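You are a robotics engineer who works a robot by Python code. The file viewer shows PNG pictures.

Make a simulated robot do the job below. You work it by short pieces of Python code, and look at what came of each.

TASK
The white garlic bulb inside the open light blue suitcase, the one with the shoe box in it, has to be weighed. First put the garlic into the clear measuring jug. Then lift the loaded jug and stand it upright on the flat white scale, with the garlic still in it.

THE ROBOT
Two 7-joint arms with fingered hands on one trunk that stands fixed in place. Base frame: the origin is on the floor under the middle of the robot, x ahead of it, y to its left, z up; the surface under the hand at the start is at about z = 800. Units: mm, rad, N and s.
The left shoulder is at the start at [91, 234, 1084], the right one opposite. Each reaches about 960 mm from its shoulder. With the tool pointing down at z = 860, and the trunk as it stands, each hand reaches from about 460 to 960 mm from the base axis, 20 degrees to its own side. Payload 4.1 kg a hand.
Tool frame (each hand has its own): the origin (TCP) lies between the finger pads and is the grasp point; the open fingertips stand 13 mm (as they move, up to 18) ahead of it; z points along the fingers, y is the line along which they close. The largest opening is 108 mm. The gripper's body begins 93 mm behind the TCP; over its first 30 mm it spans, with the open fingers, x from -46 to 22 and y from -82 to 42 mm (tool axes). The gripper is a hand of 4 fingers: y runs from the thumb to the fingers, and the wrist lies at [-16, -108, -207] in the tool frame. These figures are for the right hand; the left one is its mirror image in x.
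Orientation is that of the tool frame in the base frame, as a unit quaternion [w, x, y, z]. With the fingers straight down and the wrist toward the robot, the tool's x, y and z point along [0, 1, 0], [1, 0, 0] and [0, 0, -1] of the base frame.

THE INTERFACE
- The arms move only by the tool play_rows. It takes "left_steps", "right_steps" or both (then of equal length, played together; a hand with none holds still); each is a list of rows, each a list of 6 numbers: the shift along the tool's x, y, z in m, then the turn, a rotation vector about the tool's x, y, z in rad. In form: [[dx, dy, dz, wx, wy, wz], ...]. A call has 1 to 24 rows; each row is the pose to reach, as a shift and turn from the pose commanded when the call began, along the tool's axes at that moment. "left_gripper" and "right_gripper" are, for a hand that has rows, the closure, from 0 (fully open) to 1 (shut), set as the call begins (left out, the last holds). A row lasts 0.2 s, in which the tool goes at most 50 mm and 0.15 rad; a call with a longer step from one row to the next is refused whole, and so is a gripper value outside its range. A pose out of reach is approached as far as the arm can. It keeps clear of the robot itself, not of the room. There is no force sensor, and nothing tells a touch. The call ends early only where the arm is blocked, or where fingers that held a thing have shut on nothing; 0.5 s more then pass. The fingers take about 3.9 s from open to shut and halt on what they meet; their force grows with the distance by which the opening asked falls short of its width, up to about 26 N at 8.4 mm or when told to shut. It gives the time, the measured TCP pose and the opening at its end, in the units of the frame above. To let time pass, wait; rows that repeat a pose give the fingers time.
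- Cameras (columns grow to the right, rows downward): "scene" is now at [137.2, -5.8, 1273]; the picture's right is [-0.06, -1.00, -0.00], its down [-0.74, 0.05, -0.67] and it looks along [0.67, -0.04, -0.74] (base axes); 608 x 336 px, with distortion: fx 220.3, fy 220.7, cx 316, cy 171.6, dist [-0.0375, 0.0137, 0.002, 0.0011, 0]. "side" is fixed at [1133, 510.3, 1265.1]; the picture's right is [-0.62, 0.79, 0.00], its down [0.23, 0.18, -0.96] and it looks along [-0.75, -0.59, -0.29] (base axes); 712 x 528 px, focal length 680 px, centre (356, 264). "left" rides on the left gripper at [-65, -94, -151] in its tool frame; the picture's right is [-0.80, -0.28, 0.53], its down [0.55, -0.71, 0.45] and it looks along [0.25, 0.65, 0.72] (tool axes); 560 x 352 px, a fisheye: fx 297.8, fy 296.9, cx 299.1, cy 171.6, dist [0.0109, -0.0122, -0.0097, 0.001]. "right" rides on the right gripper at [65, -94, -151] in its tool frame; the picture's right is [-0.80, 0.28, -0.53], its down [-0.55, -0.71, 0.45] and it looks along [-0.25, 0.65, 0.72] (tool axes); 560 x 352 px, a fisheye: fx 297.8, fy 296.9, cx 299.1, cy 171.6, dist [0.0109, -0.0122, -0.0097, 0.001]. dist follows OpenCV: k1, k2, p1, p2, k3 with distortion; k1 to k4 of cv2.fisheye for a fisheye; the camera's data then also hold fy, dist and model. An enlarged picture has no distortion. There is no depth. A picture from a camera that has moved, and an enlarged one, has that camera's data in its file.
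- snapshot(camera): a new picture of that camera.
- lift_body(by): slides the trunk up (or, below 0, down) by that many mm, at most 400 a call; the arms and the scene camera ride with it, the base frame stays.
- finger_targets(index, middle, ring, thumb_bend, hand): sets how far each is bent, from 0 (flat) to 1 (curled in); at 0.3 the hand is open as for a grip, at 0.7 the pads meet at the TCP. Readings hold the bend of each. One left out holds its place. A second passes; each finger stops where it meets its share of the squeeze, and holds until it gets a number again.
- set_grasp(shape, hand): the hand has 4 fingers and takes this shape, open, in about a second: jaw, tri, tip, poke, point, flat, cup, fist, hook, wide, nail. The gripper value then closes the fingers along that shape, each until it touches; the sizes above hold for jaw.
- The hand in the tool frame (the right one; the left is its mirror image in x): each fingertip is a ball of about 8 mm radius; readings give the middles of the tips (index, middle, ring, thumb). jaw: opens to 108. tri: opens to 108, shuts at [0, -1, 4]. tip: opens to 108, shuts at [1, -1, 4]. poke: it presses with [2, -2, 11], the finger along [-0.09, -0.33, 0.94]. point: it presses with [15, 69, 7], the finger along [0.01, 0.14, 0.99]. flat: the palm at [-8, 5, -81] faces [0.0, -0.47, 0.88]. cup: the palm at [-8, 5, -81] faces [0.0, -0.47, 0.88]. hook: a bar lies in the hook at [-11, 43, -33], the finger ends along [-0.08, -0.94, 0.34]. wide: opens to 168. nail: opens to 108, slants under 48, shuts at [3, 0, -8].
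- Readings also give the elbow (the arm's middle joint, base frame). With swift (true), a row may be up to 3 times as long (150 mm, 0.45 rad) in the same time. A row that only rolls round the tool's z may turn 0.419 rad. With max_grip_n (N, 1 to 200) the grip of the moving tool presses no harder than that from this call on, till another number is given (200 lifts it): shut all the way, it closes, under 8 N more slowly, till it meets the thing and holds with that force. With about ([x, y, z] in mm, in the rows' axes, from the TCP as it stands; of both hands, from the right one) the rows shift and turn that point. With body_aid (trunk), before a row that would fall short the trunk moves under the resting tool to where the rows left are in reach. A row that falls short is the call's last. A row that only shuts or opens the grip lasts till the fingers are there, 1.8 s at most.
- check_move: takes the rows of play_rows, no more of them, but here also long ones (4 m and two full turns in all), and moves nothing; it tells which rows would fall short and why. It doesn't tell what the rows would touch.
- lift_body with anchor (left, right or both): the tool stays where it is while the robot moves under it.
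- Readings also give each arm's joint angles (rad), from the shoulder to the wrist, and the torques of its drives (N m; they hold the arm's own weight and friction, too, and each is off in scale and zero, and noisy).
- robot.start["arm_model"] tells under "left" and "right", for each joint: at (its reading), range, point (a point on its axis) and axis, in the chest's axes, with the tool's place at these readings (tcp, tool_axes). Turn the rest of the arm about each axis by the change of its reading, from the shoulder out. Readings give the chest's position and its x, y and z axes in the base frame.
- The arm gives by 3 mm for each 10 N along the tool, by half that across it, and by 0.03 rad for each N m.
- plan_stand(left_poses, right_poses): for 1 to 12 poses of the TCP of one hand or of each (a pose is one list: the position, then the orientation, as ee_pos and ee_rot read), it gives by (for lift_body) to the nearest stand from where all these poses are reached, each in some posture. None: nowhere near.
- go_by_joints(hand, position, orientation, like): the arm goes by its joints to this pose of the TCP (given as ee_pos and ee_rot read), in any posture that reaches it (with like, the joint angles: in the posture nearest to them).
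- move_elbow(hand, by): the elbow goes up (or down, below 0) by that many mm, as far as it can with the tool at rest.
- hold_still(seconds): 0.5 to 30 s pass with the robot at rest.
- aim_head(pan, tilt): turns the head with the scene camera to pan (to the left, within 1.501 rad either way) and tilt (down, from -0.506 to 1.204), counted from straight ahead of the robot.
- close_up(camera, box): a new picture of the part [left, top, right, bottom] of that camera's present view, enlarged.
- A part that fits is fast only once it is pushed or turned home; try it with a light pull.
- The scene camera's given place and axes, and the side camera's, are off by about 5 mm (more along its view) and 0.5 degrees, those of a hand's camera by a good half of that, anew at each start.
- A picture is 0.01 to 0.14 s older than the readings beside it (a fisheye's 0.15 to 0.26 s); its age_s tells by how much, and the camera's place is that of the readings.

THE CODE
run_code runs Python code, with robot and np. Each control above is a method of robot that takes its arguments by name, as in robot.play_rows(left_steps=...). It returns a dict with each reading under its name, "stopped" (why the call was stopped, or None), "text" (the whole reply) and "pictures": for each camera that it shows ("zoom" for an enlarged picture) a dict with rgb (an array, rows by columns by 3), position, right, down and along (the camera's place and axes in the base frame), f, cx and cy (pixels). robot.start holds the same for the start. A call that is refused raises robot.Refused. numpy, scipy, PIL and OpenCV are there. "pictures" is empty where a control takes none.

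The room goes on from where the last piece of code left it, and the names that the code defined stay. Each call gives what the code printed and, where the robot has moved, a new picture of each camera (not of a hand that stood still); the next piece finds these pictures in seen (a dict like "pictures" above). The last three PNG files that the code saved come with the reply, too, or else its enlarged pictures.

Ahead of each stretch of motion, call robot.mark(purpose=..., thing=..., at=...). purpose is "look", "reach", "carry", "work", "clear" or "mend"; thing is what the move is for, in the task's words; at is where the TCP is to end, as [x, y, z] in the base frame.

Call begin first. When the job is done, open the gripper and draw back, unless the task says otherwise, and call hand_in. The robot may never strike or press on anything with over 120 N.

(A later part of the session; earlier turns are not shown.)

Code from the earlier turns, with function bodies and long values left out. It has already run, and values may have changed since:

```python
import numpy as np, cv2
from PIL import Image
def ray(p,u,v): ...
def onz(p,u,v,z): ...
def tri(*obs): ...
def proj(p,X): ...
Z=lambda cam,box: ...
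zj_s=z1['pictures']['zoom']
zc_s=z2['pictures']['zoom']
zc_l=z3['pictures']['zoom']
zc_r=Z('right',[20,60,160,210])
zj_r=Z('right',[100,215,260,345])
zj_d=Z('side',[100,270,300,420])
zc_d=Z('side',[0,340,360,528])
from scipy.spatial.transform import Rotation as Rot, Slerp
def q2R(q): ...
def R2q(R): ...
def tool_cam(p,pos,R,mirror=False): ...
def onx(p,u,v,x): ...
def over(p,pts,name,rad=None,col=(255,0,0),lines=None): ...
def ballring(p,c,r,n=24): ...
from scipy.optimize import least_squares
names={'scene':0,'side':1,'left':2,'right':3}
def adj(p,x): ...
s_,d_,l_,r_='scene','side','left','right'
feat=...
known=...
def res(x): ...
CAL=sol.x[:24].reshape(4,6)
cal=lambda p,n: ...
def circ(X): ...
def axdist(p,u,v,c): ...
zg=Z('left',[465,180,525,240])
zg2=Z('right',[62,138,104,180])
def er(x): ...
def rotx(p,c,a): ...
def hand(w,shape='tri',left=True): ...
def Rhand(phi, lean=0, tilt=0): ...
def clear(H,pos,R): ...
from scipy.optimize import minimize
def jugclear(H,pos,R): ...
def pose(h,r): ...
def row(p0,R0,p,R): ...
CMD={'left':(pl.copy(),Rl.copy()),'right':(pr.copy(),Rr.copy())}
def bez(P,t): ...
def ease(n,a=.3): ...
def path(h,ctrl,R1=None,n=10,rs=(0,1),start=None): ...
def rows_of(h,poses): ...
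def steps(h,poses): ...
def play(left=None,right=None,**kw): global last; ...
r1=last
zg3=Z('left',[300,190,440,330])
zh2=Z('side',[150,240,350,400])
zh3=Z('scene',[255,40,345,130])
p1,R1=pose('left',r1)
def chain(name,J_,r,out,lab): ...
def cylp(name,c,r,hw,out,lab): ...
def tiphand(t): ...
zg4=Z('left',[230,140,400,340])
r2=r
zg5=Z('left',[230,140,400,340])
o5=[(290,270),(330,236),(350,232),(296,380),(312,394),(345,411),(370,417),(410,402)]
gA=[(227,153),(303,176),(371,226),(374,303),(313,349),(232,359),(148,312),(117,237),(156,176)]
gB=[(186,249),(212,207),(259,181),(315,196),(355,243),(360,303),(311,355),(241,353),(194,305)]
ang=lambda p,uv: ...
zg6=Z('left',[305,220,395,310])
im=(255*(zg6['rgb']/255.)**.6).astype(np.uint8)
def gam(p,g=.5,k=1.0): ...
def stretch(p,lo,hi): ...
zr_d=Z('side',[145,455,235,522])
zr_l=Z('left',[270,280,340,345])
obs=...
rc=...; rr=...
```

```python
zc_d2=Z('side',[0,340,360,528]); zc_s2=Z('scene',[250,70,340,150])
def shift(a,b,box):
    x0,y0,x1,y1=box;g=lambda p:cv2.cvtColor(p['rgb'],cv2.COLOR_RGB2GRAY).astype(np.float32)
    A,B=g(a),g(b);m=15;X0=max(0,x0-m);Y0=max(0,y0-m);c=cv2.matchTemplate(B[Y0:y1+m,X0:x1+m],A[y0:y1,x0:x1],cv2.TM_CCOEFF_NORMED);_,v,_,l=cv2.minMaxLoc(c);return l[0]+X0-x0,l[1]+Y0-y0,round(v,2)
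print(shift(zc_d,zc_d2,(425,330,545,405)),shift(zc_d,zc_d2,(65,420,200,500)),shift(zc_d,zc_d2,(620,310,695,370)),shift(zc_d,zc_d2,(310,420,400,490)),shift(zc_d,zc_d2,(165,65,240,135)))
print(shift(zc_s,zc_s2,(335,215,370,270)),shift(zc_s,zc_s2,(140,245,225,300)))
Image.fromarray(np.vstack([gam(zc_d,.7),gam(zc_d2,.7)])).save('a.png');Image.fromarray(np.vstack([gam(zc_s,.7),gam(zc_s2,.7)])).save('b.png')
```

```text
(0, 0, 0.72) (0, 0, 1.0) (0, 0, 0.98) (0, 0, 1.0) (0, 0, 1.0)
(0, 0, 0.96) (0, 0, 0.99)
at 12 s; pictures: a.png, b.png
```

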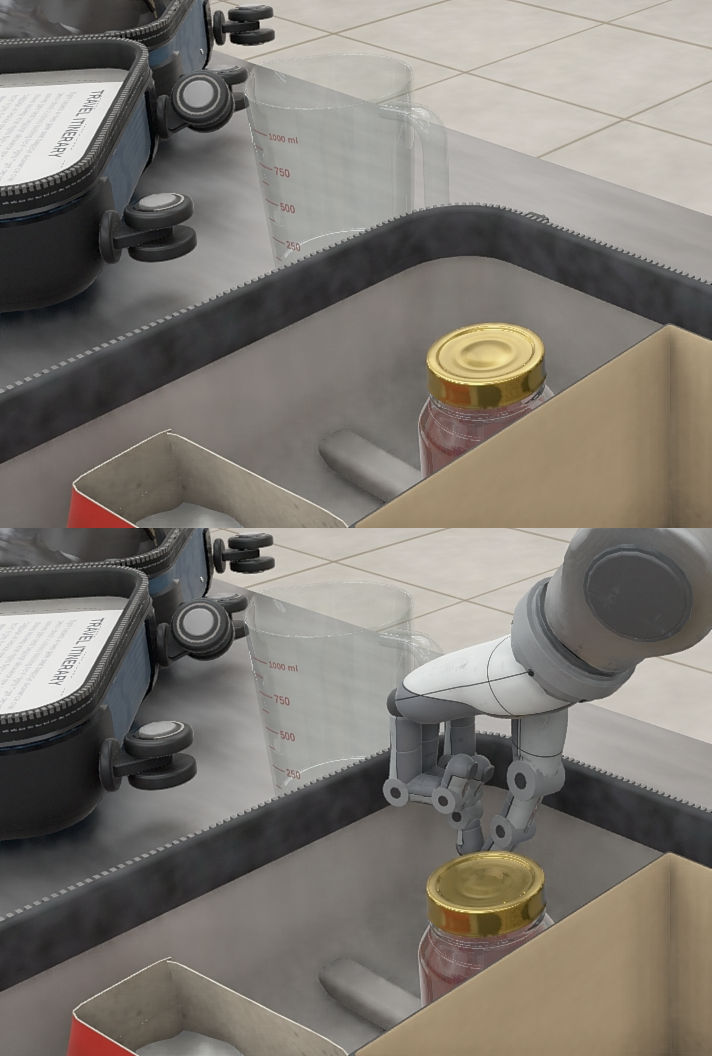

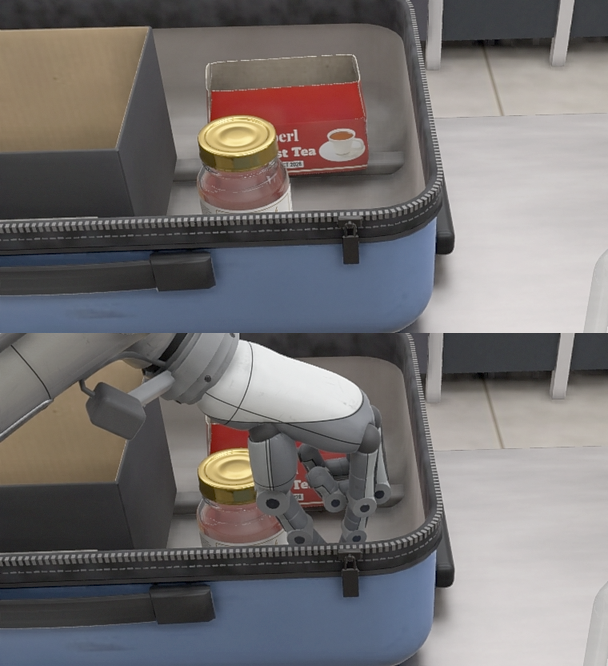

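```python
print('sun',tri(*[(cal(p,n),u,v) for n,p,u,v in[(l_,zg3,254,538),(l_,zg4,142,514),(l_,zg5,295,549),(l_,zr_l,448,487),(r_,zg2,58,22)]]))
print('pull',tri(*[(cal(p,n),u,v) for n,p,u,v in[(l_,zg3,403,96),(l_,zg5,440,89),(s_,zc_s,344,263),(r_,zc_r,247,396)]]))
print(zg['position'],zg3['position'],zg5['position'],zr_l['position'],zg6['position'])
for p,u,v,k in obs: print(k,onz(p,u,v,819 if k[1]=='t' else 806).round(1))
za=Z('left',[170,290,270,352]); zb=Z('left',[270,0,420,110])
Image.fromarray(np.hstack([gam(zg,.7),gam(zg2,.7)])).save('a.png');Image.fromarray(gam(za,.8)).save('b.png');Image.fromarray(gam(zb,.8)).save('c.png')
```

```text
sun (array([706.3,  58.7, 846.7]), [2.7, 1.8, 1.0, 3.8, 1.8])
pull (array([622.1,  -3.8, 895.1]), [1.5, 1.3, 0.6, 0.8])
[ 557.7  109.1 1293.5] [ 603.6   85.9 1107.6] [ 601.6  101.6 1025.7] [ 601.8  102.  1026.2] [ 601.8  102.  1026.2]
nt [733.2 -14.6 819. ]
fb [750.7 -15.8 806. ]
ft [748.2  12.5 819. ]
nb [730.1  15.7 806. ]
ft [752.1 -26.6 819. ]
nb [732.8   1.8 806. ]
nb [736.9 -16.9 806. ]
ft [753.2 -15.8 819. ]
at 12 s; pictures: a.png, b.png, c.png
```

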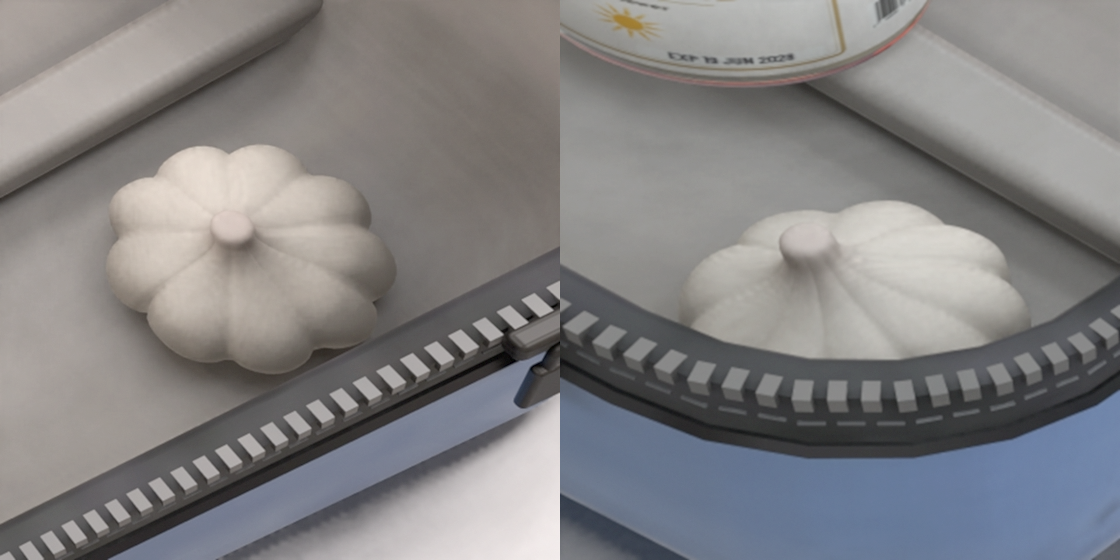

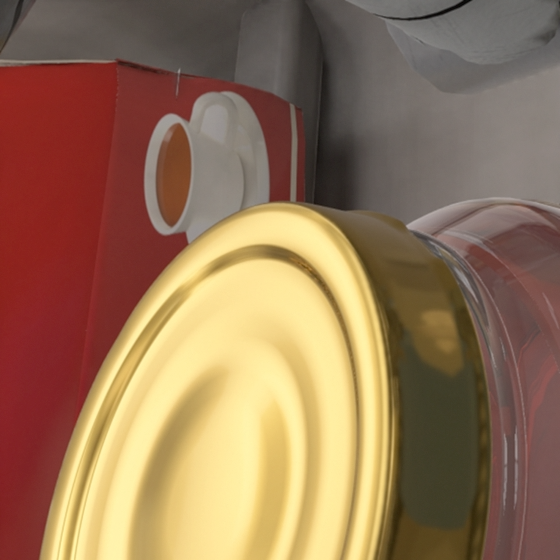

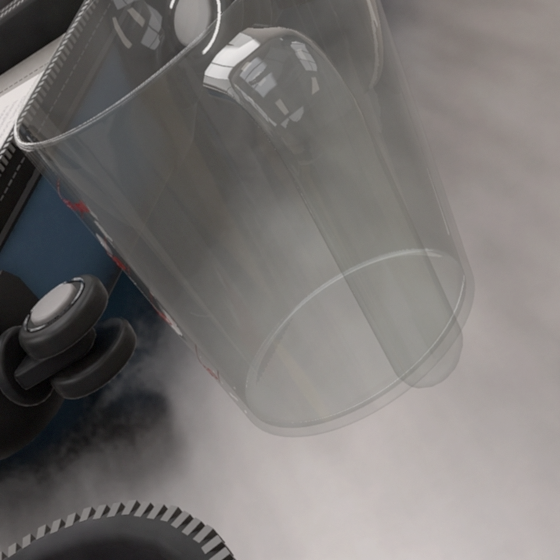

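```python
feat['sun']=[(l_,zg3,254,538),(l_,zg4,142,514),(l_,zg5,295,549),(l_,zr_l,448,487),(r_,zg2,64,21),(l_,zc_l,146,296)]
feat['pull']=[(l_,zg3,405,97),(l_,zg5,441,90),(s_,zc_s,344,263),(r_,zc_r,247,396)]
feat['garlic']=[(l_,zg,231,227),(r_,zg2,247,240),(l_,zg3,237,261)]
feat['lid']=feat['lid'][:4]+[(l_,za,208,503)]
feat['t1']=feat['t1'][:4]+[(l_,za,118,61)]; feat['t2']=feat['t2'][:3]+[(l_,za,303,108)]
feat['cup']=[(l_,za,174,175),(s_,zc_s,341,135),(r_,zc_r,496,243),(l_,zc_l,112,108)]
feat['htip']=[(s_,zj_s,170,241),(r_,zj_r,134,230),(l_,zb,428,370)]
feat['wheel']=[(l_,zb,54,303),(r_,zj_r,504,167),(s_,zj_s,344,112),(d_,zc_d,163,201)]
keys=list(feat)
X0=np.array([tri(*[(p,u,v) for _,p,u,v in feat[k]])[0] for k in keys])
p2,R2=pose('left',r2); t2=p2+np.array(r2['left_fingertips'])@R2.T; t1=p1+np.array(r1['left_fingertips'])@R1.T
known=known[:14]+[(d_,zh2,220,384,t1[0]),(d_,zh2,272,257,t1[2]),(d_,zh2,411,451,t1[3]),(s_,zh3,371,222,t1[0]),(s_,zh3,293,127,t1[2]),(s_,zh3,251,226,t1[3])]
CAL0=CAL.copy()
sol=least_squares(res,np.r_[np.zeros(24),X0.ravel()],x_scale=np.r_[np.tile([1,1,1,.002,.002,.002],4),np.ones(X0.size)],loss='soft_l1')
CAL=sol.x[:24].reshape(4,6);print(CAL.round(4),sol.cost)
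for k,X in zip(keys,sol.x[24:].reshape(-1,3)): print(k,X.round(1),tri(*[(adj(p,CAL[names[n]]),u,v) for n,p,u,v in feat[k]])[1])
print([round(float(np.linalg.norm(np.cross(X-ray(cal(p,n),u,v)[0],ray(cal(p,n),u,v)[1]))),1) for n,p,u,v,X in known])
oA=[(109,210),(125,183),(190,146),(270,145),(355,185),(396,265),(370,335),(275,373),(185,355),(112,290)];oR=[(120,305),(140,262),(215,215),(330,200),(425,237),(468,310)];oB=[(176,268),(187,218),(228,180),(290,175),(340,202),(372,270),(345,345),(278,373),(205,340)]
ol=[(cal(zg,l_),uv) for uv in oA]+[(cal(zg2,r_),uv) for uv in oR]+[(cal(zg3,l_),uv) for uv in oB]
e=least_squares(er,[685,1,830,28,19]);print(e.x.round(1),np.round(e.fun,1))
for z in(818,822,826): print(z,circ([onz(cal(zg,l_),*uv,z) for uv in oA]),circ([onz(cal(zg3,l_),*uv,z) for uv in oB]),'now',circ([onz(cal(zg5,l_),*uv,z) for uv in o5]))
for z in(852,854,856): print('stem now',onz(cal(zg5,l_),318,296,z).round(1))
obs=[(cal(zr_d,d_),450,300,'nt'),(cal(zr_d,d_),350,440,'fb'),(cal(zr_l,l_),178,200,'ft'),(cal(zr_l,l_),364,200,'nb'),(cal(zg3,l_),75,280,'ft'),(cal(zg3,l_),169,350,'nb'),(cal(zg,l_),150,108,'nb'),(cal(zg,l_),100,42,'ft')]
for p,u,v,k in obs: print(k,onz(p,u,v,819 if k[1]=='t' else 806).round(1))
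s=least_squares(rr,[730,752,822,808]);print(rc,s.x.round(1),np.round(s.fun,1))
```

```text
[[ 0.5131  2.0288  0.9582 -0.0047 -0.0031  0.001 ]
 [ 0.328  -2.6952 -8.6752  0.0031  0.0047  0.0011]
 [ 0.5053 -3.2257 -2.2708 -0.0035 -0.0054  0.0055]
 [-2.926  -1.5671  1.1778 -0.0018 -0.0019 -0.005 ]] 87.05767035495667
garlic [685.1   2.  854.5] [0.6, 0.3, 0.8]
lid [742.7  71.7 921. ] [0.9, 1.4, 0.7, 0.4, 1.5]
zip [624.4  -8.3 923.9] [0.7, 1.2, 1.1]
htip [ 567.4 -167.6  833. ] [1.1, 4.1, 3.3]
m1000 [ 640.4 -255.3  920.5] [0.3, 0.8, 0.9]
m750 [ 638.8 -255.1  894.3] [0.4, 0.2, 0.6]
m250 [ 634.9 -256.5  835.7] [0.7, 0.9, 0.5]
T [394.1 205.6 821.9] [0.0, 0.0]
d1 [405.6 231.  819.7] [0.2, 0.2]
d2 [381.8 290.6 820. ] [0.1, 0.1]
d3 [382.5 231.  819.9] [0.0, 0.0]
b1 [695.3 147.8 940.1] [0.7, 0.7, 0.4]
b2 [693.4 148.4 821.1] [1.4, 1.4]
b3 [883.6 147.1 939.3] [0.7, 0.7, 0.8]
t1 [859.3 -22.5 898.2] [7.3, 5.2, 6.7, 5.1, 21.4]
t2 [854.5 -27.9 819.2] [3.0, 1.6, 0.8, 1.4]
sun [708.8  60.3 844.5] [2.4, 1.5, 1.4, 4.1, 0.9, 4.4]
pull [621.4  -3.8 893.8] [1.8, 2.0, 0.8, 0.7]
cup [849.8  -5.1 854.8] [0.4, 0.5, 0.5, 0.3]
wheel [ 679.  -335.2  863.7] [1.4, 1.2, 1.2, 1.2]
[0.8, 0.2, 1.5, 0.6, 0.1, 0.5, 1.6, 2.0, 1.5, 2.1, 1.2, 1.0, 1.1, 1.2, 0.6, 0.6, 1.5, 1.3, 0.7, 1.8]
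[687.7  -3.3 820.4  28.8  20.7] [-0.3  0.1  0.2 -0.   0.1  0.2  0.9  0.7  0.1 -0.1 -0.4 -0.2 -0.8 -0.2
 -0.5 -1.8  1.   1.   0.  -0.9 -0.5 -0.1 -0.1  0.3  1.   0.6]
818 (array([688.2,  -4.1]), np.float64(29.7)) (array([689.9,  -4.4]), np.float64(30.1)) now (array([687.2,  -2.9]), np.float64(30.9))
822 (array([687.2,  -3.2]), np.float64(29.5)) (array([688.7,  -3.2]), np.float64(29.7)) now (array([685.5,  -0.9]), np.float64(30.3))
826 (array([686.1,  -2.3]), np.float64(29.2)) (array([687.5,  -1.9]), np.float64(29.3)) now (array([683.8,   1.1]), np.float64(29.7))
stem now [683.8   4.1 852. ]
stem now [682.9   5.2 854. ]
stem now [681.9   6.3 856. ]
nt [735.4 -12.3 819. ]
fb [753.  -13.4 806. ]
ft [750.7  13.5 819. ]
nb [732.   16.9 806. ]
ft [754.3 -26.  819. ]
nb [734.5   3.  806. ]
nb [735. -16. 806.]
ft [752.4 -15.7 819. ]
5 [733.5 753.8 820.1 803.1] [-0.1  0.5  1.1  1.7 -1.7 -0.5 -1.   0.2]
at 12 s; pictures: none, as the robot has not moved
```

```python
feat['t1']=feat['t1'][:4]; feat['sun']=[f for f in feat['sun'] if f[1] is not zc_l and f[1] is not zg5]; feat['pull']=[f for f in feat['pull'] if f[1] is not zg5]; feat.pop('htip')
keys=list(feat);X0=np.array([tri(*[(p,u,v) for _,p,u,v in feat[k]])[0] for k in keys])
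sol=least_squares(res,np.r_[np.zeros(24),X0.ravel()],x_scale=np.r_[np.tile([1,1,1,.002,.002,.002],4),np.ones(X0.size)],loss='soft_l1')
CAL=sol.x[:24].reshape(4,6);print(CAL.round(4),sol.cost)
for k,X in zip(keys,sol.x[24:].reshape(-1,3)): print(k,X.round(1),tri(*[(adj(p,CAL[names[n]]),u,v) for n,p,u,v in feat[k]])[1])
ol=[(cal(zg,l_),uv) for uv in oA]+[(cal(zg2,r_),uv) for uv in oR]+[(cal(zg3,l_),uv) for uv in oB]
e=least_squares(er,[685,1,830,28,19]);print(e.x.round(1))
o6=[(150,138),(200,97),(240,82),(300,84),(104,300),(126,375),(160,425),(250,473),(295,481),(390,447)]
ol=[(cal(zg6,l_),uv) for uv in o6]; e2=least_squares(lambda x:er(np.r_[x,e.x[2:]]),e.x[:2]);print('now',e2.x.round(1),np.round(e2.fun,1))
stem=onz(cal(zg6,l_),186,220,854.5);print('stem',stem)
G=np.r_[e2.x,819.]
cone=[(np.r_[stem[:2],851],4.8)]+[(np.r_[G[:2]+(stem[:2]-G[:2])*k,z],r) for k,z,r in((.8,845,5.5),(.55,837,11),(.3,828,18))]
H,lab=tiphand(43);out=[];mr=np.array([l[0] in 'mr' for l in lab])
for phi in range(-95,-45,5):
    for lean in range(-16,5,2):
        for tilt in (-4,-2,0):
            R=Rhand(phi,lean,tilt);pos=G-R@np.array([2.4,.35,3.2])
            w,j=np.min([clear(H,pos+[0,0,dz],R) for dz in range(0,110,10)],axis=0);X=pos+H[mr,:3]@R.T
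            st=min((np.linalg.norm(X-c,axis=1)-r-H[mr,3]).min() for c,r in cone)
            out.append((round(min(w.min(),j.min()-3,st+3),1),phi,lean,tilt,round(w.min(),1),lab[w.argmin()],round(j.min(),1),lab[j.argmin()],round(st,1)))
out.sort(reverse=True);[print('  ',*o) for o in out[:14]];
```

```text
[[ 0.2235  2.8518  0.6369 -0.004  -0.0029  0.0014]
 [ 0.2087 -3.212  -9.4223  0.0023  0.005   0.0009]
 [-0.0531 -2.889  -0.991  -0.0039 -0.0036  0.0052]
 [-2.9559 -1.7179  0.815  -0.0024 -0.0017 -0.0049]] 33.667211520371026
garlic [685.1   2.2 854.3] [0.7, 0.4, 1.1]
lid [742.7  71.7 920.8] [0.5, 1.5, 0.5, 0.5, 1.3]
zip [624.5  -7.9 923.4] [0.8, 1.2, 1.1]
m1000 [ 640.4 -255.4  920.2] [0.3, 0.9, 0.9]
m750 [ 638.8 -255.2  893.9] [0.4, 0.2, 0.6]
m250 [ 634.8 -256.6  835.3] [0.6, 0.8, 0.5]
T [393.9 206.  821.5] [0.0, 0.0]
d1 [405.4 231.4 819.3] [0.2, 0.2]
d2 [381.6 291.  819.7] [0.1, 0.1]
d3 [382.2 231.4 819.5] [0.0, 0.0]
b1 [695.4 148.  940. ] [0.7, 0.8, 0.3]
b2 [693.4 148.6 820.9] [1.4, 1.4]
b3 [883.4 147.2 939.2] [0.5, 0.7, 0.8]
t1 [859.9 -22.1 898.5] [1.4, 0.9, 0.7, 0.3]
t2 [854.4 -27.8 819.1] [2.7, 1.4, 0.6, 1.5]
sun [708.2  59.3 845.3] [3.2, 0.4, 3.2, 0.4]
pull [622.7  -3.3 892.1] [0.7, 0.4, 0.9]
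cup [849.6  -5.  854.6] [0.5, 0.7, 0.4, 0.2]
wheel [ 679.1 -335.5  862.9] [1.2, 1.2, 1.2, 1.1]
[687.8  -3.1 820.4  28.8  20.7]
now [683.5   2.5] [ 0.2  0.  -0.4 -1.8 -0.3 -0.3 -0.1 -0.6 -0.3 -0.8  0.6]
stem [681.0320718    7.58060179 854.5       ]
   4.8 -85 -10 0 5.9 iP 7.8 tM 2.2
   4.6 -80 -10 0 5.6 iP 7.6 palm 1.8
   4.1 -85 -8 0 5.8 iP 10.1 tM 1.1
   3.9 -85 -10 -2 7.1 iD 6.9 palm 1.7
   3.7 -80 -8 0 5.3 iP 10.2 palm 0.7
   3.7 -85 -8 -2 7.1 iD 9.1 palm 0.7
   3.5 -90 -6 0 6.7 iP 7.6 tM 0.5
   3.4 -80 -8 -2 6.6 iD 7.3 palm 0.4
   3.3 -75 -8 0 5.3 iP 8.5 palm 0.3
   3.1 -85 -6 0 5.7 iP 12.3 tM 0.1
   3.1 -90 -6 -2 7.9 iD 7.1 tM 0.1
   3.0 -75 -8 -2 6.5 iD 6.2 palm 0.0
   3.0 -85 -8 -4 7.8 iD 6.0 palm 0.4
   2.9 -70 -8 0 5.7 iP 7.4 palm -0.1
at 12 s; pictures: none, as the robot has not moved
```

```python
zn=Z('left',[230,140,400,352]); print(zn['position'],zn['age_s'])
XS=dict(zip(keys,sol.x[24:].reshape(-1,3)))
tiles=[]
for p,n in((zg3,l_),(zg4,l_),(zg5,l_),(zr_l,l_),(zn,l_),(zc_l,l_)):
    c=cal(p,n);u,v=proj(c,XS['sun'])[0];im=gam(p,.6).copy();s=max(20,int(p['f']/18));print(u,v,p['f'],s)
    M=np.array([[180/s,0,180-u*180/s],[0,180/s,180-v*180/s]]);t=cv2.warpAffine(im,M,(360,360),flags=cv2.INTER_CUBIC);cv2.circle(t,(180,180),3,(255,0,0),-1);tiles.append(t)
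Image.fromarray(np.vstack([np.hstack(tiles[:3]),np.hstack(tiles[3:])])).save('a.png')
c=cal(zn,l_);c['rgb']=gam(zn,.7)
tt=np.linspace(0,2*np.pi,40)
Image.fromarray(over(c,np.vstack([np.c_[G[0]+28.8*np.cos(tt),G[1]+28.8*np.sin(tt),0*tt+820.4],stem,XS['pull'],XS['sun']]),None)).resize((1120,1120)).save('b.png')
```

```text
[ 601.8  102.  1026.2] 0.17
259.9863514486711 524.9695407132866 959.0 53
140.40183421994243 515.2888851152746 721.2 40
300.1758063700691 543.3407518682708 721.2 40
423.76109433621764 513.6484624191253 1980.1 110
298.56193060841684 501.894996820106 667.8 37
153.61213046585448 290.64669104419954 576.6 32
at 12 s; pictures: a.png, b.png
```

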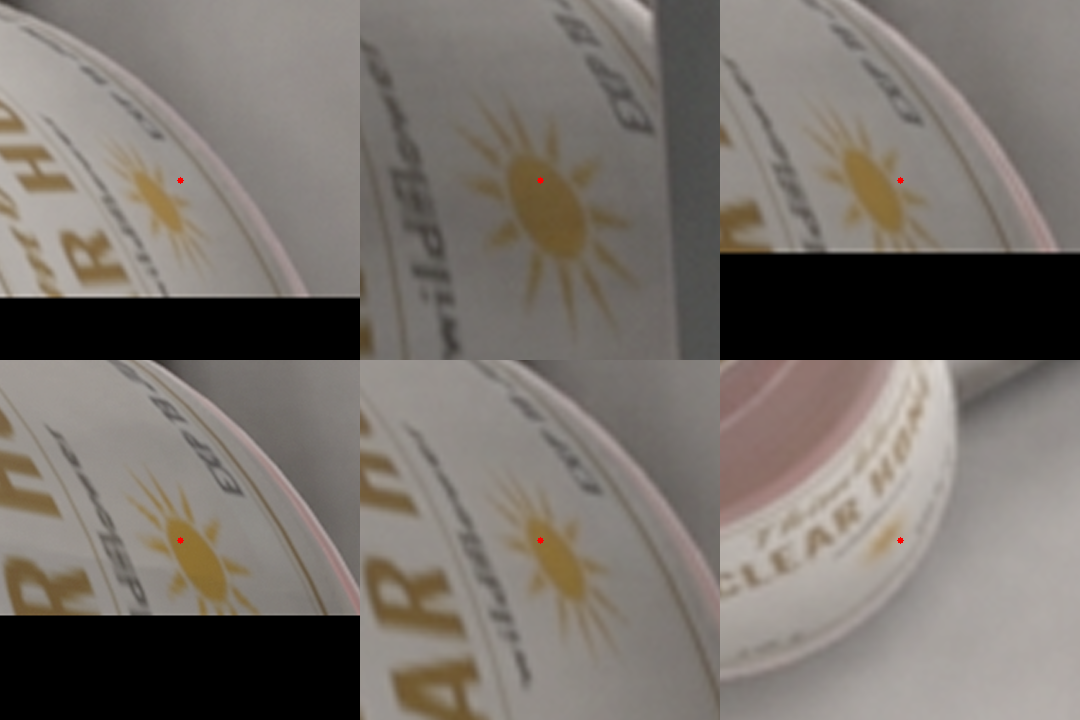

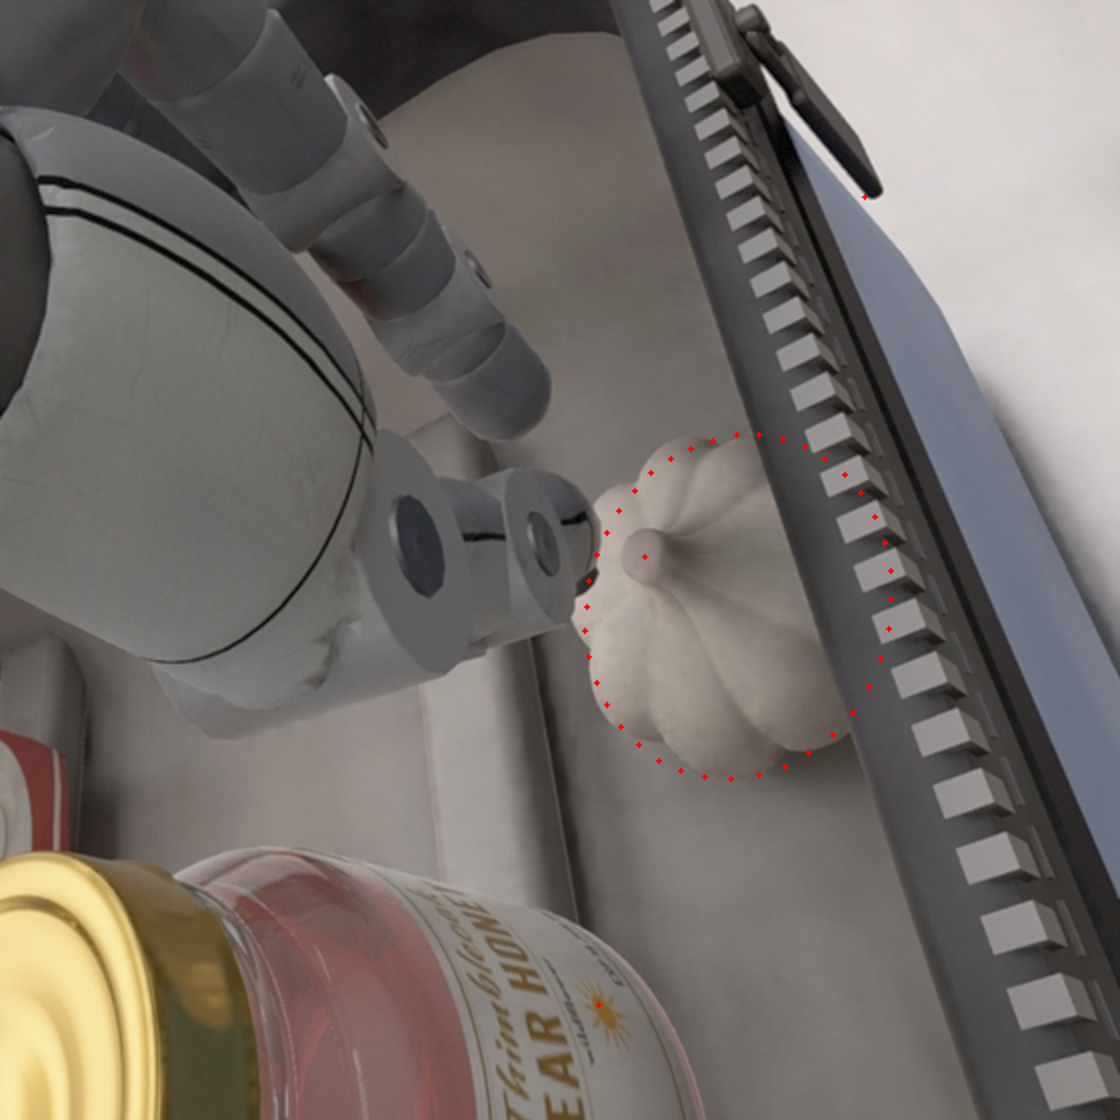

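```python
G=np.array([685,1,818.7]); RG=Rhand(-84,-8.5,-1); pg=G-RG@np.array([2.4,.35,3.2])
p0,R0=CMD['left']; w=Rot.from_matrix(R0.T@RG).as_rotvec()
v=np.array([1,2,2.5,3,3,3,3.5,4,4.5,5,6,7,7,6.5,5,3,1.2]); s=np.cumsum(v)/v.sum(); k=np.r_[ease(10),np.ones(7)]
ps=[(np.r_[p0[:2]+(pg-p0)[:2]*b,p0[2]+(pg-p0)[2]*a],R0@Rot.from_rotvec(w*b).as_matrix()) for a,b in zip(s,k)]
H,lab=tiphand(44)
print(pg,[tuple(round(float(a.min()),1) for a in clear(H,p,R)) for p,R in ps])
robot.mark(purpose='mend',thing='white garlic bulb',at=pg.round(0).tolist())
r=play(left=ps,left_gripper=0.33)
p,R=pose('left',r);print((p+np.array(r['left_fingertips'])@R.T).round(1))
if not r['stopped'] and r['left_grip_width']>66 and np.linalg.norm(p-pg)<2.5:
    r=play(left=[CMD['left']],left_gripper=1.0,max_grip_n=10)
    p,R=pose('left',r);print((p+np.array(r['left_fingertips'])@R.T).round(1))
zg4b=Z('left',[230,140,400,340]); zh4b=Z('side',[130,360,360,528])
```

```text
[683.0667639    1.21044672 822.21294896] [(4.6, 17.4), (4.6, 17.1), (4.5, 16.8), (4.5, 16.3), (4.5, 15.8), (4.4, 15.1), (4.4, 14.4), (4.4, 13.8), (4.4, 13.5), (4.4, 13.4), (4.4, 11.5), (4.4, 10.2), (4.4, 9.2), (4.4, 9.1), (4.4, 9.1), (4.4, 9.1), (4.4, 9.1)]
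left pos [684.    1.4 824.5] err [0.9 0.2 2.3] rot err [-0.001  0.001 -0.001] w 76.5 
 tips [[0.4, 42.8, 5.6], [9.3, -3.7, -50.5], [26.9, -6.3, -60.1], [3.8, -44.6, 3.0]] bend [0.43, 0.93, 0.95, 0.41] 
 q [1.14, 0.48, -0.742, 1.379, 1.567, -1.381, -0.475] elbow [446.5, 321.5, 959.8]
stopped None t 15.4 chest [4.3, -1.3, 1065.8]
[[688.1 -41.3 819.7]
 [700.    7.7 873. ]
 [718.5  12.4 879.9]
 [682.6  46.  820.2]]
left pos [683.6   0.9 822.1] err [ 0.5 -0.3 -0.1] rot err [-0.001  0.001 -0.001] w 46.8 
 tips [[-0.2, 23.4, 4.4], [9.8, -4.1, -57.2], [26.8, -6.8, -65.2], [3.7, -40.9, 3.0]] bend [0.58, 0.96, 0.99, 0.48] 
 q [1.138, 0.48, -0.744, 1.377, 1.567, -1.379, -0.476] elbow [446.5, 323.9, 959.0]
stopped None t 17.7 chest [4.3, -1.3, 1065.8]
[[685.2 -22.5 818.2]
 [701.    7.9 877.2]
 [718.6  12.6 882.5]
 [682.5  41.8 817.8]]
at 18 s; pictures: scene, left, side, 053_zoom.png, 054_zoom.png
```

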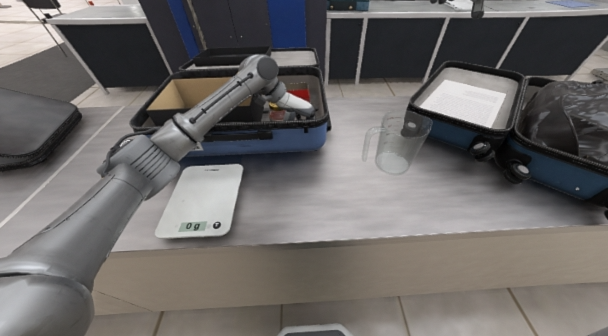

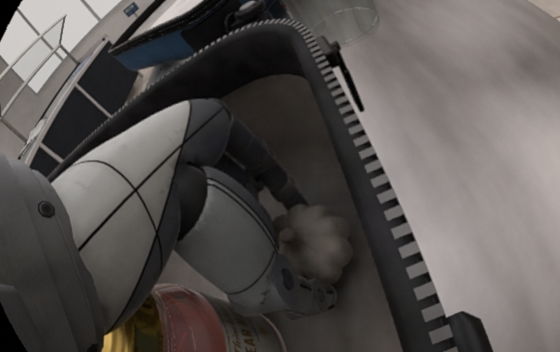

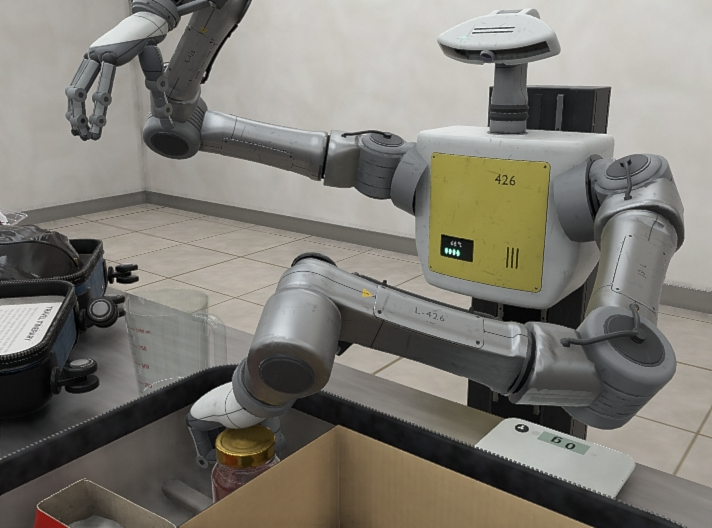

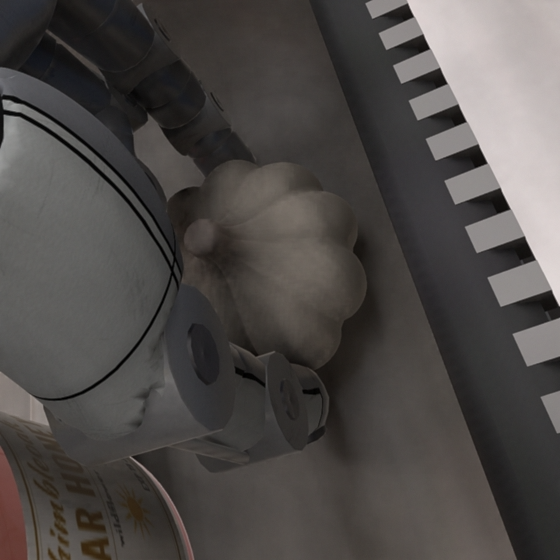

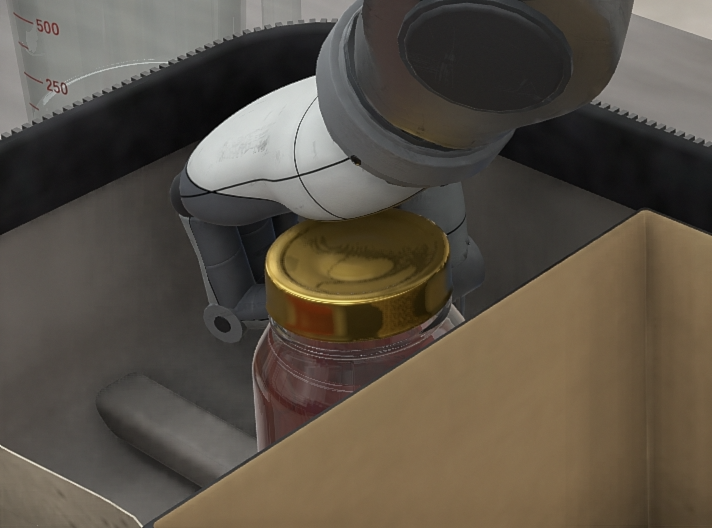

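```python
r3=last;p3,R3=pose('left',r3);t3=p3+np.array(r3['left_fingertips'])@R3.T
zq=Z('left',[255,180,385,325]);c=cal(zq,l_);c['rgb']=stretch(zq,10,140)
m=(t3[0]+t3[3])/2
Image.fromarray(over(c,np.vstack([ballring(c,t3[0],8),ballring(c,t3[3],8),np.c_[m[0]+28.8*np.cos(tt),m[1]+28.8*np.sin(tt),0*tt+820.4],m]),None)).resize((1120,1120),Image.LANCZOS).save('b.png')
print(m)
```

```text
[683.86620367   9.65376658 818.02376322]
at 18 s; pictures: b.png
```

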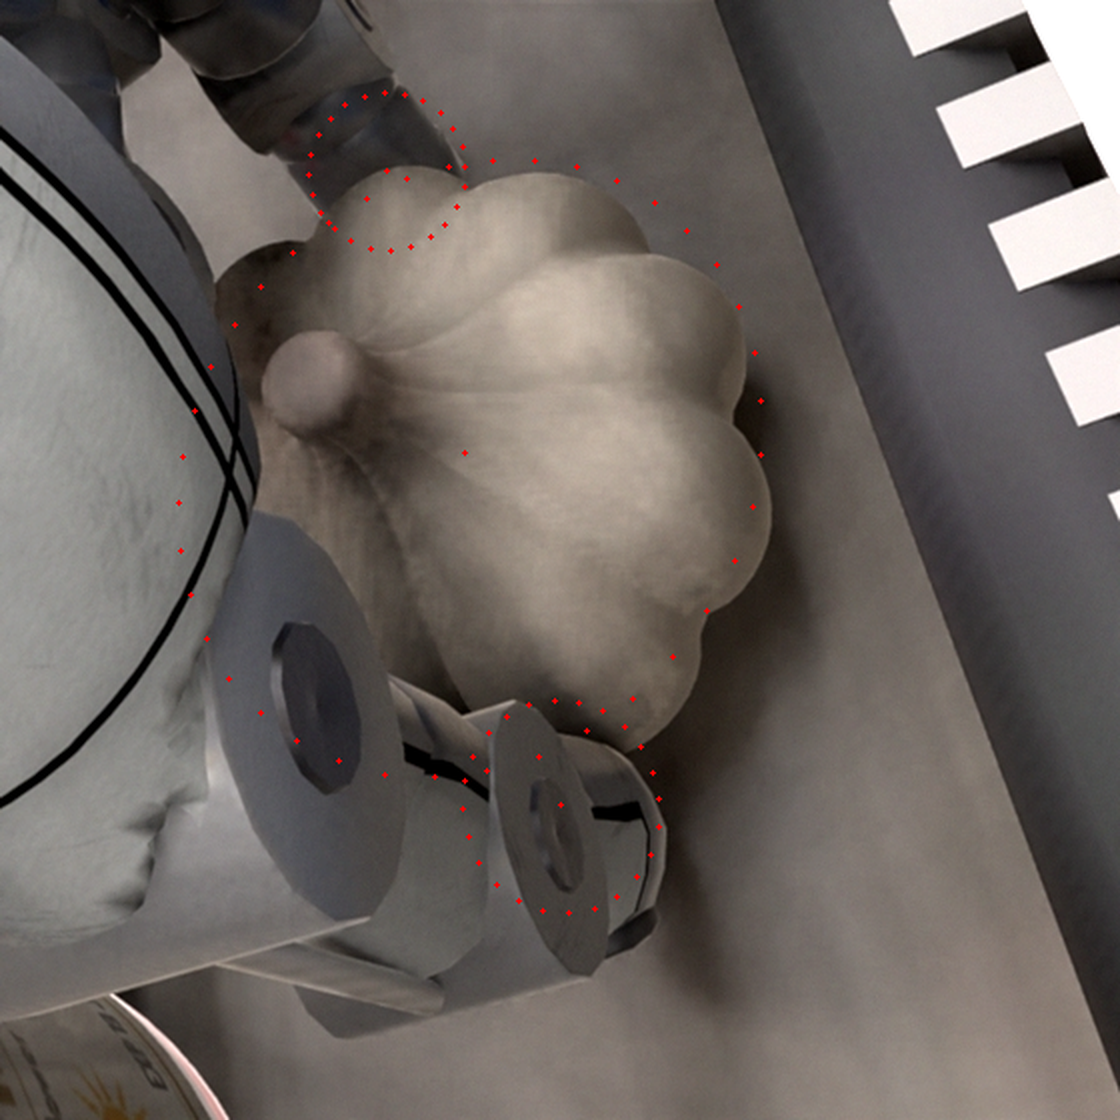

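```python
robot.mark(purpose='carry',thing='white garlic bulb',at=[582,-262,885])
p0,R0=CMD['left']
v=np.array([2,4,6,8,10,13,16,18,19,18,15,10,5,1.5]); s=np.cumsum(v)/v.sum()
r=play(left=[(p0+[0,0,145*a],R0) for a in s])
r4=r
zg7=Z('left',[230,140,400,340]); zh7=Z('side',[150,240,350,400]); zh8=Z('scene',[255,40,345,130])
```

```text
left pos [685.3   0.9 968.4] err [ 2.2 -0.3  1.2] rot err [-0.001  0.001 -0.005] w 46.4 
 tips [[-0.2, 23.4, 4.4], [9.0, -3.2, -63.6], [26.7, -4.9, -71.2], [3.7, -40.9, 3.0]] bend [0.58, 1.0, 1.0, 0.48] 
 q [1.337, 0.529, -0.663, 1.37, 1.689, -1.522, -0.36] elbow [462.2, 318.5, 1044.5]
stopped None t 21.0 chest [4.4, -1.3, 1065.8]
at 21 s; pictures: scene, left, side, 058_zoom.png, 059_zoom.png, 060_zoom.png
```

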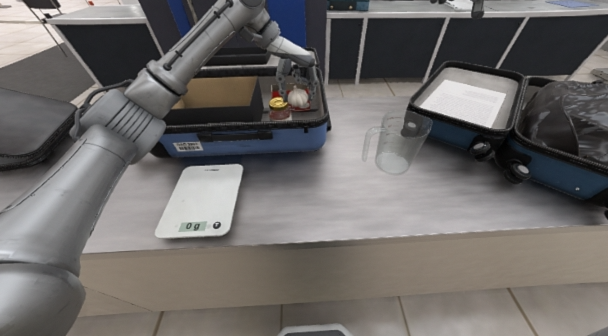

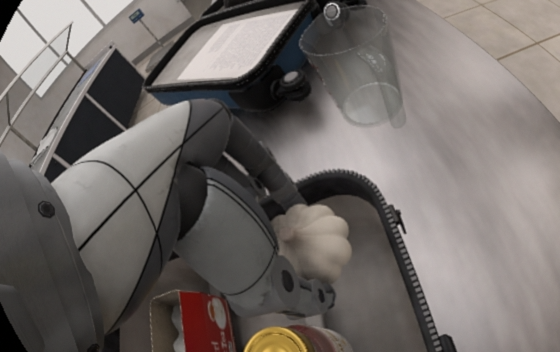

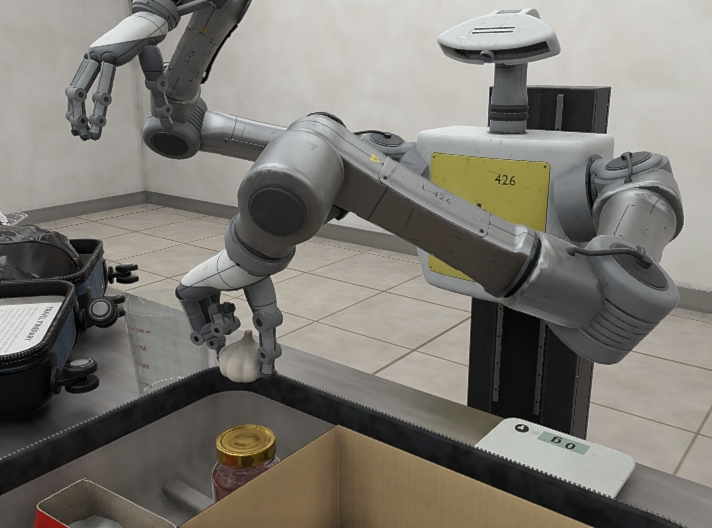

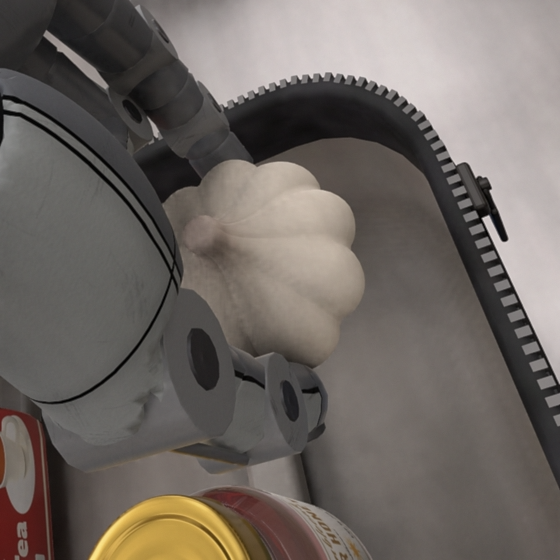

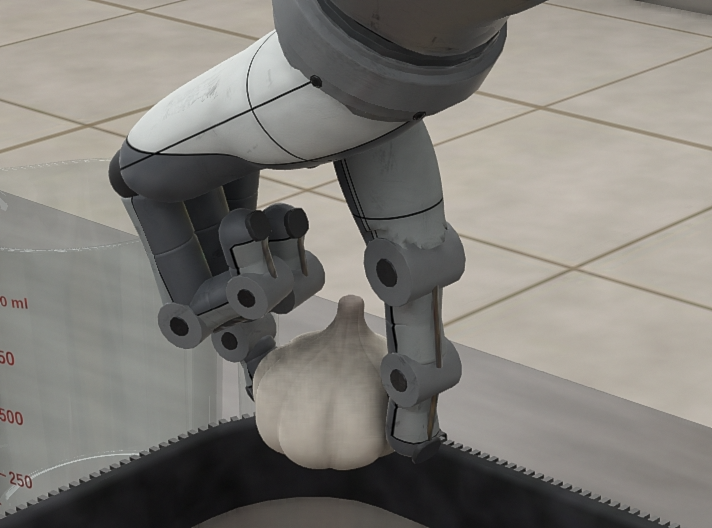

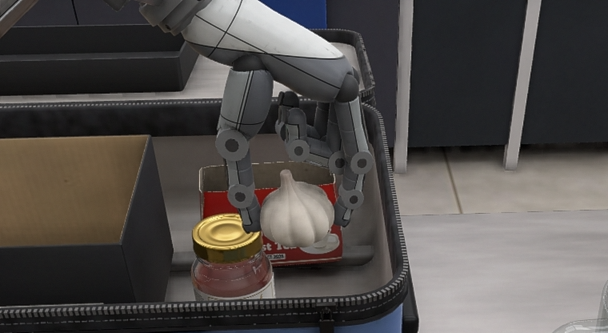

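```python
rimobs=((s_,zj_s,[(236,100),(250,73),(300,58),(350,65),(300,152),(350,159),(400,148)]),(r_,zj_r,[(206,270),(240,178),(300,133),(360,120),(420,142),(460,200),(320,384),(260,368),(215,315)]),(d_,zj_d,[(85,130),(120,153),(200,162),(300,150),(388,100),(350,72),(280,63)]))
for z in (943,944.5,946):
  print(z,[circ([onz(cal(p,n),u,v,z) for u,v in pts]) for n,p,pts in rimobs])
JUG=np.array([582.,-259.])
def jugclear(H,pos,R):
    X=pos+H[:,:3]@R.T; r=H[:,3]; rr=np.linalg.norm(X[:,:2]-JUG,axis=1)
    rin=46+(57-46)*(np.minimum(X[:,2],944.5)-799)/145.5
    a=rin-rr;b=X[:,2]-944.5
    return np.where(b>0,np.hypot(a,b),a)-r
p4,R4=pose('left',r4);cS=tool_cam(cal(zh8,s_),p4,R4);cD=tool_cam(cal(zh7,d_),p4,R4)
print('idx PIP',onx(cS,363,163,-17),'DIP',onx(cS,353,199,-13),'mid PIP',onx(cS,340,163,0),'ring PIP',onx(cD,178,327,42),'thumb',onx(cS,231,145,-11),onx(cD,387,271,13),onx(cS,238,197,-7),onx(cD,398,380,14))
H,lab=tiphand(40)
for z in(910,895,885,875,865,855):
    f=lambda x:-min(jugclear(H,np.r_[JUG+x[:2],z+dz],Rhand(-84,x[2],x[3])).min() for dz in(0,10,20,30))
    best=min((minimize(f,x0,method='Nelder-Mead',options=dict(initial_simplex=np.array(x0)+np.vstack([np.zeros(4),5*np.eye(4)]))) for x0 in([0,0,0,0],[-5,5,5,5],[5,0,-5,-5])),key=lambda s:s.fun)
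    print(z,best.x.round(1),round(-best.fun,1))
```

```text
943 [(array([ 582.6, -260.5]), np.float64(58.9)), (array([ 581.5, -259.3]), np.float64(59.3)), (array([ 580.7, -263.1]), np.float64(59.5))]
944.5 [(array([ 580.6, -259.3]), np.float64(58.7)), (array([ 581.2, -259.1]), np.float64(59.0)), (array([ 583.3, -259.5]), np.float64(59.2))]
946 [(array([ 578.5, -258.2]), np.float64(58.4)), (array([ 580.9, -258.9]), np.float64(58.8)), (array([ 585.8, -256. ]), np.float64(59.0))]
idx PIP [-17.  40. -35.] DIP [-13.  32.  -9.] mid PIP [  0.  25. -31.] ring PIP [ 42.  12. -40.] thumb [-11. -50. -54.] [ 13. -50. -59.] [ -7. -51. -17.] [ 14. -49. -21.]
910 [-0.3 -1.  -0.5  1.7] -1.9
895 [-0.2 -2.  -2.1 -0.5] -3.2
885 [-0.2 -2.  -2.1 -0.5] -4.0
875 [-0.2 -2.  -2.1 -0.5] -4.7
865 [-2.3 -1.7 -4.5  0.1] -5.5
855 [-0.4 -2.  -1.9 -0.6] -6.2
at 21 s; pictures: none, as the robot has not moved
```

```python
JUG=np.array([581.6,-259.3])
def heldhand(k=0):  # k: 0 as held, 1 at release
    o=[];l=[]
    I=[(-12,31,-86),(-7,39+5*k,-38),(-3.5,31+10*k,-11),(-.2,23.4+12*k,4)]; chain('i',I,[12,9.5,8.5,8],o,l);cylp('iP',I[1],10,10,o,l);cylp('iD',I[2],9.3,9.5,o,l)
    M=[(10,36,-86),(10.5,25+8*k,-34),(10.5,-4+6*k,-42),(10.4,-4,-60)];chain('m',M,[10,9.5,8.5,8],o,l);cylp('mP',M[1],10,10,o,l)
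    Rr_=[(33,31,-87),(32,13+8*k,-40),(28.5,-12,-50),(26.5,-8,-66)];chain('r',Rr_,[12,9.5,8.5,8],o,l);cylp('rP',Rr_[1],10,10,o,l)
    T_=[(-4,-34,-103),(-2,-42+k,-80),(1,-49+2.5*k,-57),(3,-49.5+4*k,-20),(3.7,-41+5.5*k,3)]
    chain('t',T_,[14,16,12,9.5,9],o,l);cylp('tM',T_[2],12,12,o,l);cylp('tI',T_[3],10.5,10.5,o,l)
    return np.array(o),l
for k in(0,1):
  H,lab=heldhand(k)
  for z in(930,920,912,905,895):
    f=lambda x:-min(jugclear(H,np.r_[JUG+x[:2],z+dz],Rhand(-84,0,x[2])).min() for dz in(0,10,20))
    best=min((minimize(f,x0,method='Nelder-Mead',options=dict(initial_simplex=np.array(x0)+np.vstack([np.zeros(3),5*np.eye(3)]))) for x0 in([0,0,0],[-5,5,5],[5,0,-5])),key=lambda s:s.fun)
    print(k,z,best.x.round(1),round(-best.fun,1))
RJ=Rhand(-84,0,-2)
err=pose('left',last)[0]-CMD['left'][0]
tgt=np.r_[JUG+[-1.5,-5.5],945]-err*.5
ps=path('left',[[660,-60,1005],[tgt[0],tgt[1]+5,1035],tgt+[0,0,55],tgt],RJ,n=17)
print(steps('left',ps),[p.round(0).tolist() for p,_ in ps]);c=robot.check_move(left_steps=rows_of('left',ps))['text'];print(c)
if c.startswith('every'):
    robot.mark(purpose='carry',thing='white garlic bulb',at=[580,-264,906])
    r5=play(left=ps)
    zj1=Z('left',[200,90,480,352]); zj2=Z('side',[100,220,300,380]); zj3=Z('scene',[360,75,460,180])
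```

```text
0 930 [ 1.  -2.9  9.1] 7.4
0 920 [ -0.4 -10.2  -2.9] 4.2
0 912 [  0.4 -12.6 -10. ] 3.7
0 905 [  2.6 -11.1  -9. ] 1.6
0 895 [ 3.  -9.4 -5.9] -0.0
1 930 [0.1 3.5 9.6] 5.9
1 920 [-2.5  0.4  6.2] 2.2
1 912 [-0.9 -2.2  0.5] 1.0
1 905 [ 1.5 -5.6 -8.6] 0.3
1 895 [ 2.3 -3.3 -3.1] -1.1
(np.float64(27.9), 0.013) [[682.0, -1.0, 969.0], [680.0, -8.0, 972.0], [675.0, -20.0, 978.0], [669.0, -36.0, 984.0], [660.0, -58.0, 991.0], [650.0, -84.0, 997.0], [640.0, -109.0, 1002.0], [630.0, -135.0, 1006.0], [619.0, -161.0, 1008.0], [609.0, -186.0, 1009.0], [599.0, -212.0, 1007.0], [589.0, -237.0, 1000.0], [582.0, -256.0, 986.0], [580.0, -263.0, 969.0], [579.0, -264.0, 955.0], [579.0, -265.0, 947.0], [579.0, -265.0, 944.0]]
every row is in reach
left fingertips at the last pose, as now bent (base frame): [[583.0, -288.0, 942.0], [589.0, -259.0, 1009.0], [607.0, -255.0, 1016.0], [580.0, -224.0, 941.0]]
left pos [ 581.6 -265.3  944.5] err [ 2.6 -0.7  0.1] rot err [-0.003 -0.     0.003] w 46.4 
 tips [[-0.2, 23.4, 4.4], [9.0, -3.2, -63.6], [26.7, -4.9, -71.2], [3.7, -40.9, 3.0]] bend [0.58, 1.0, 1.0, 0.48] 
 q [1.456, 0.138, -0.901, 1.457, 1.328, -1.25, 0.04] elbow [465.4, 157.1, 1035.3]
stopped None t 24.9 chest [4.6, -1.8, 1066.0]
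at 25 s; pictures: scene, left, side, 064_zoom.png, 065_zoom.png, 066_zoom.png
```

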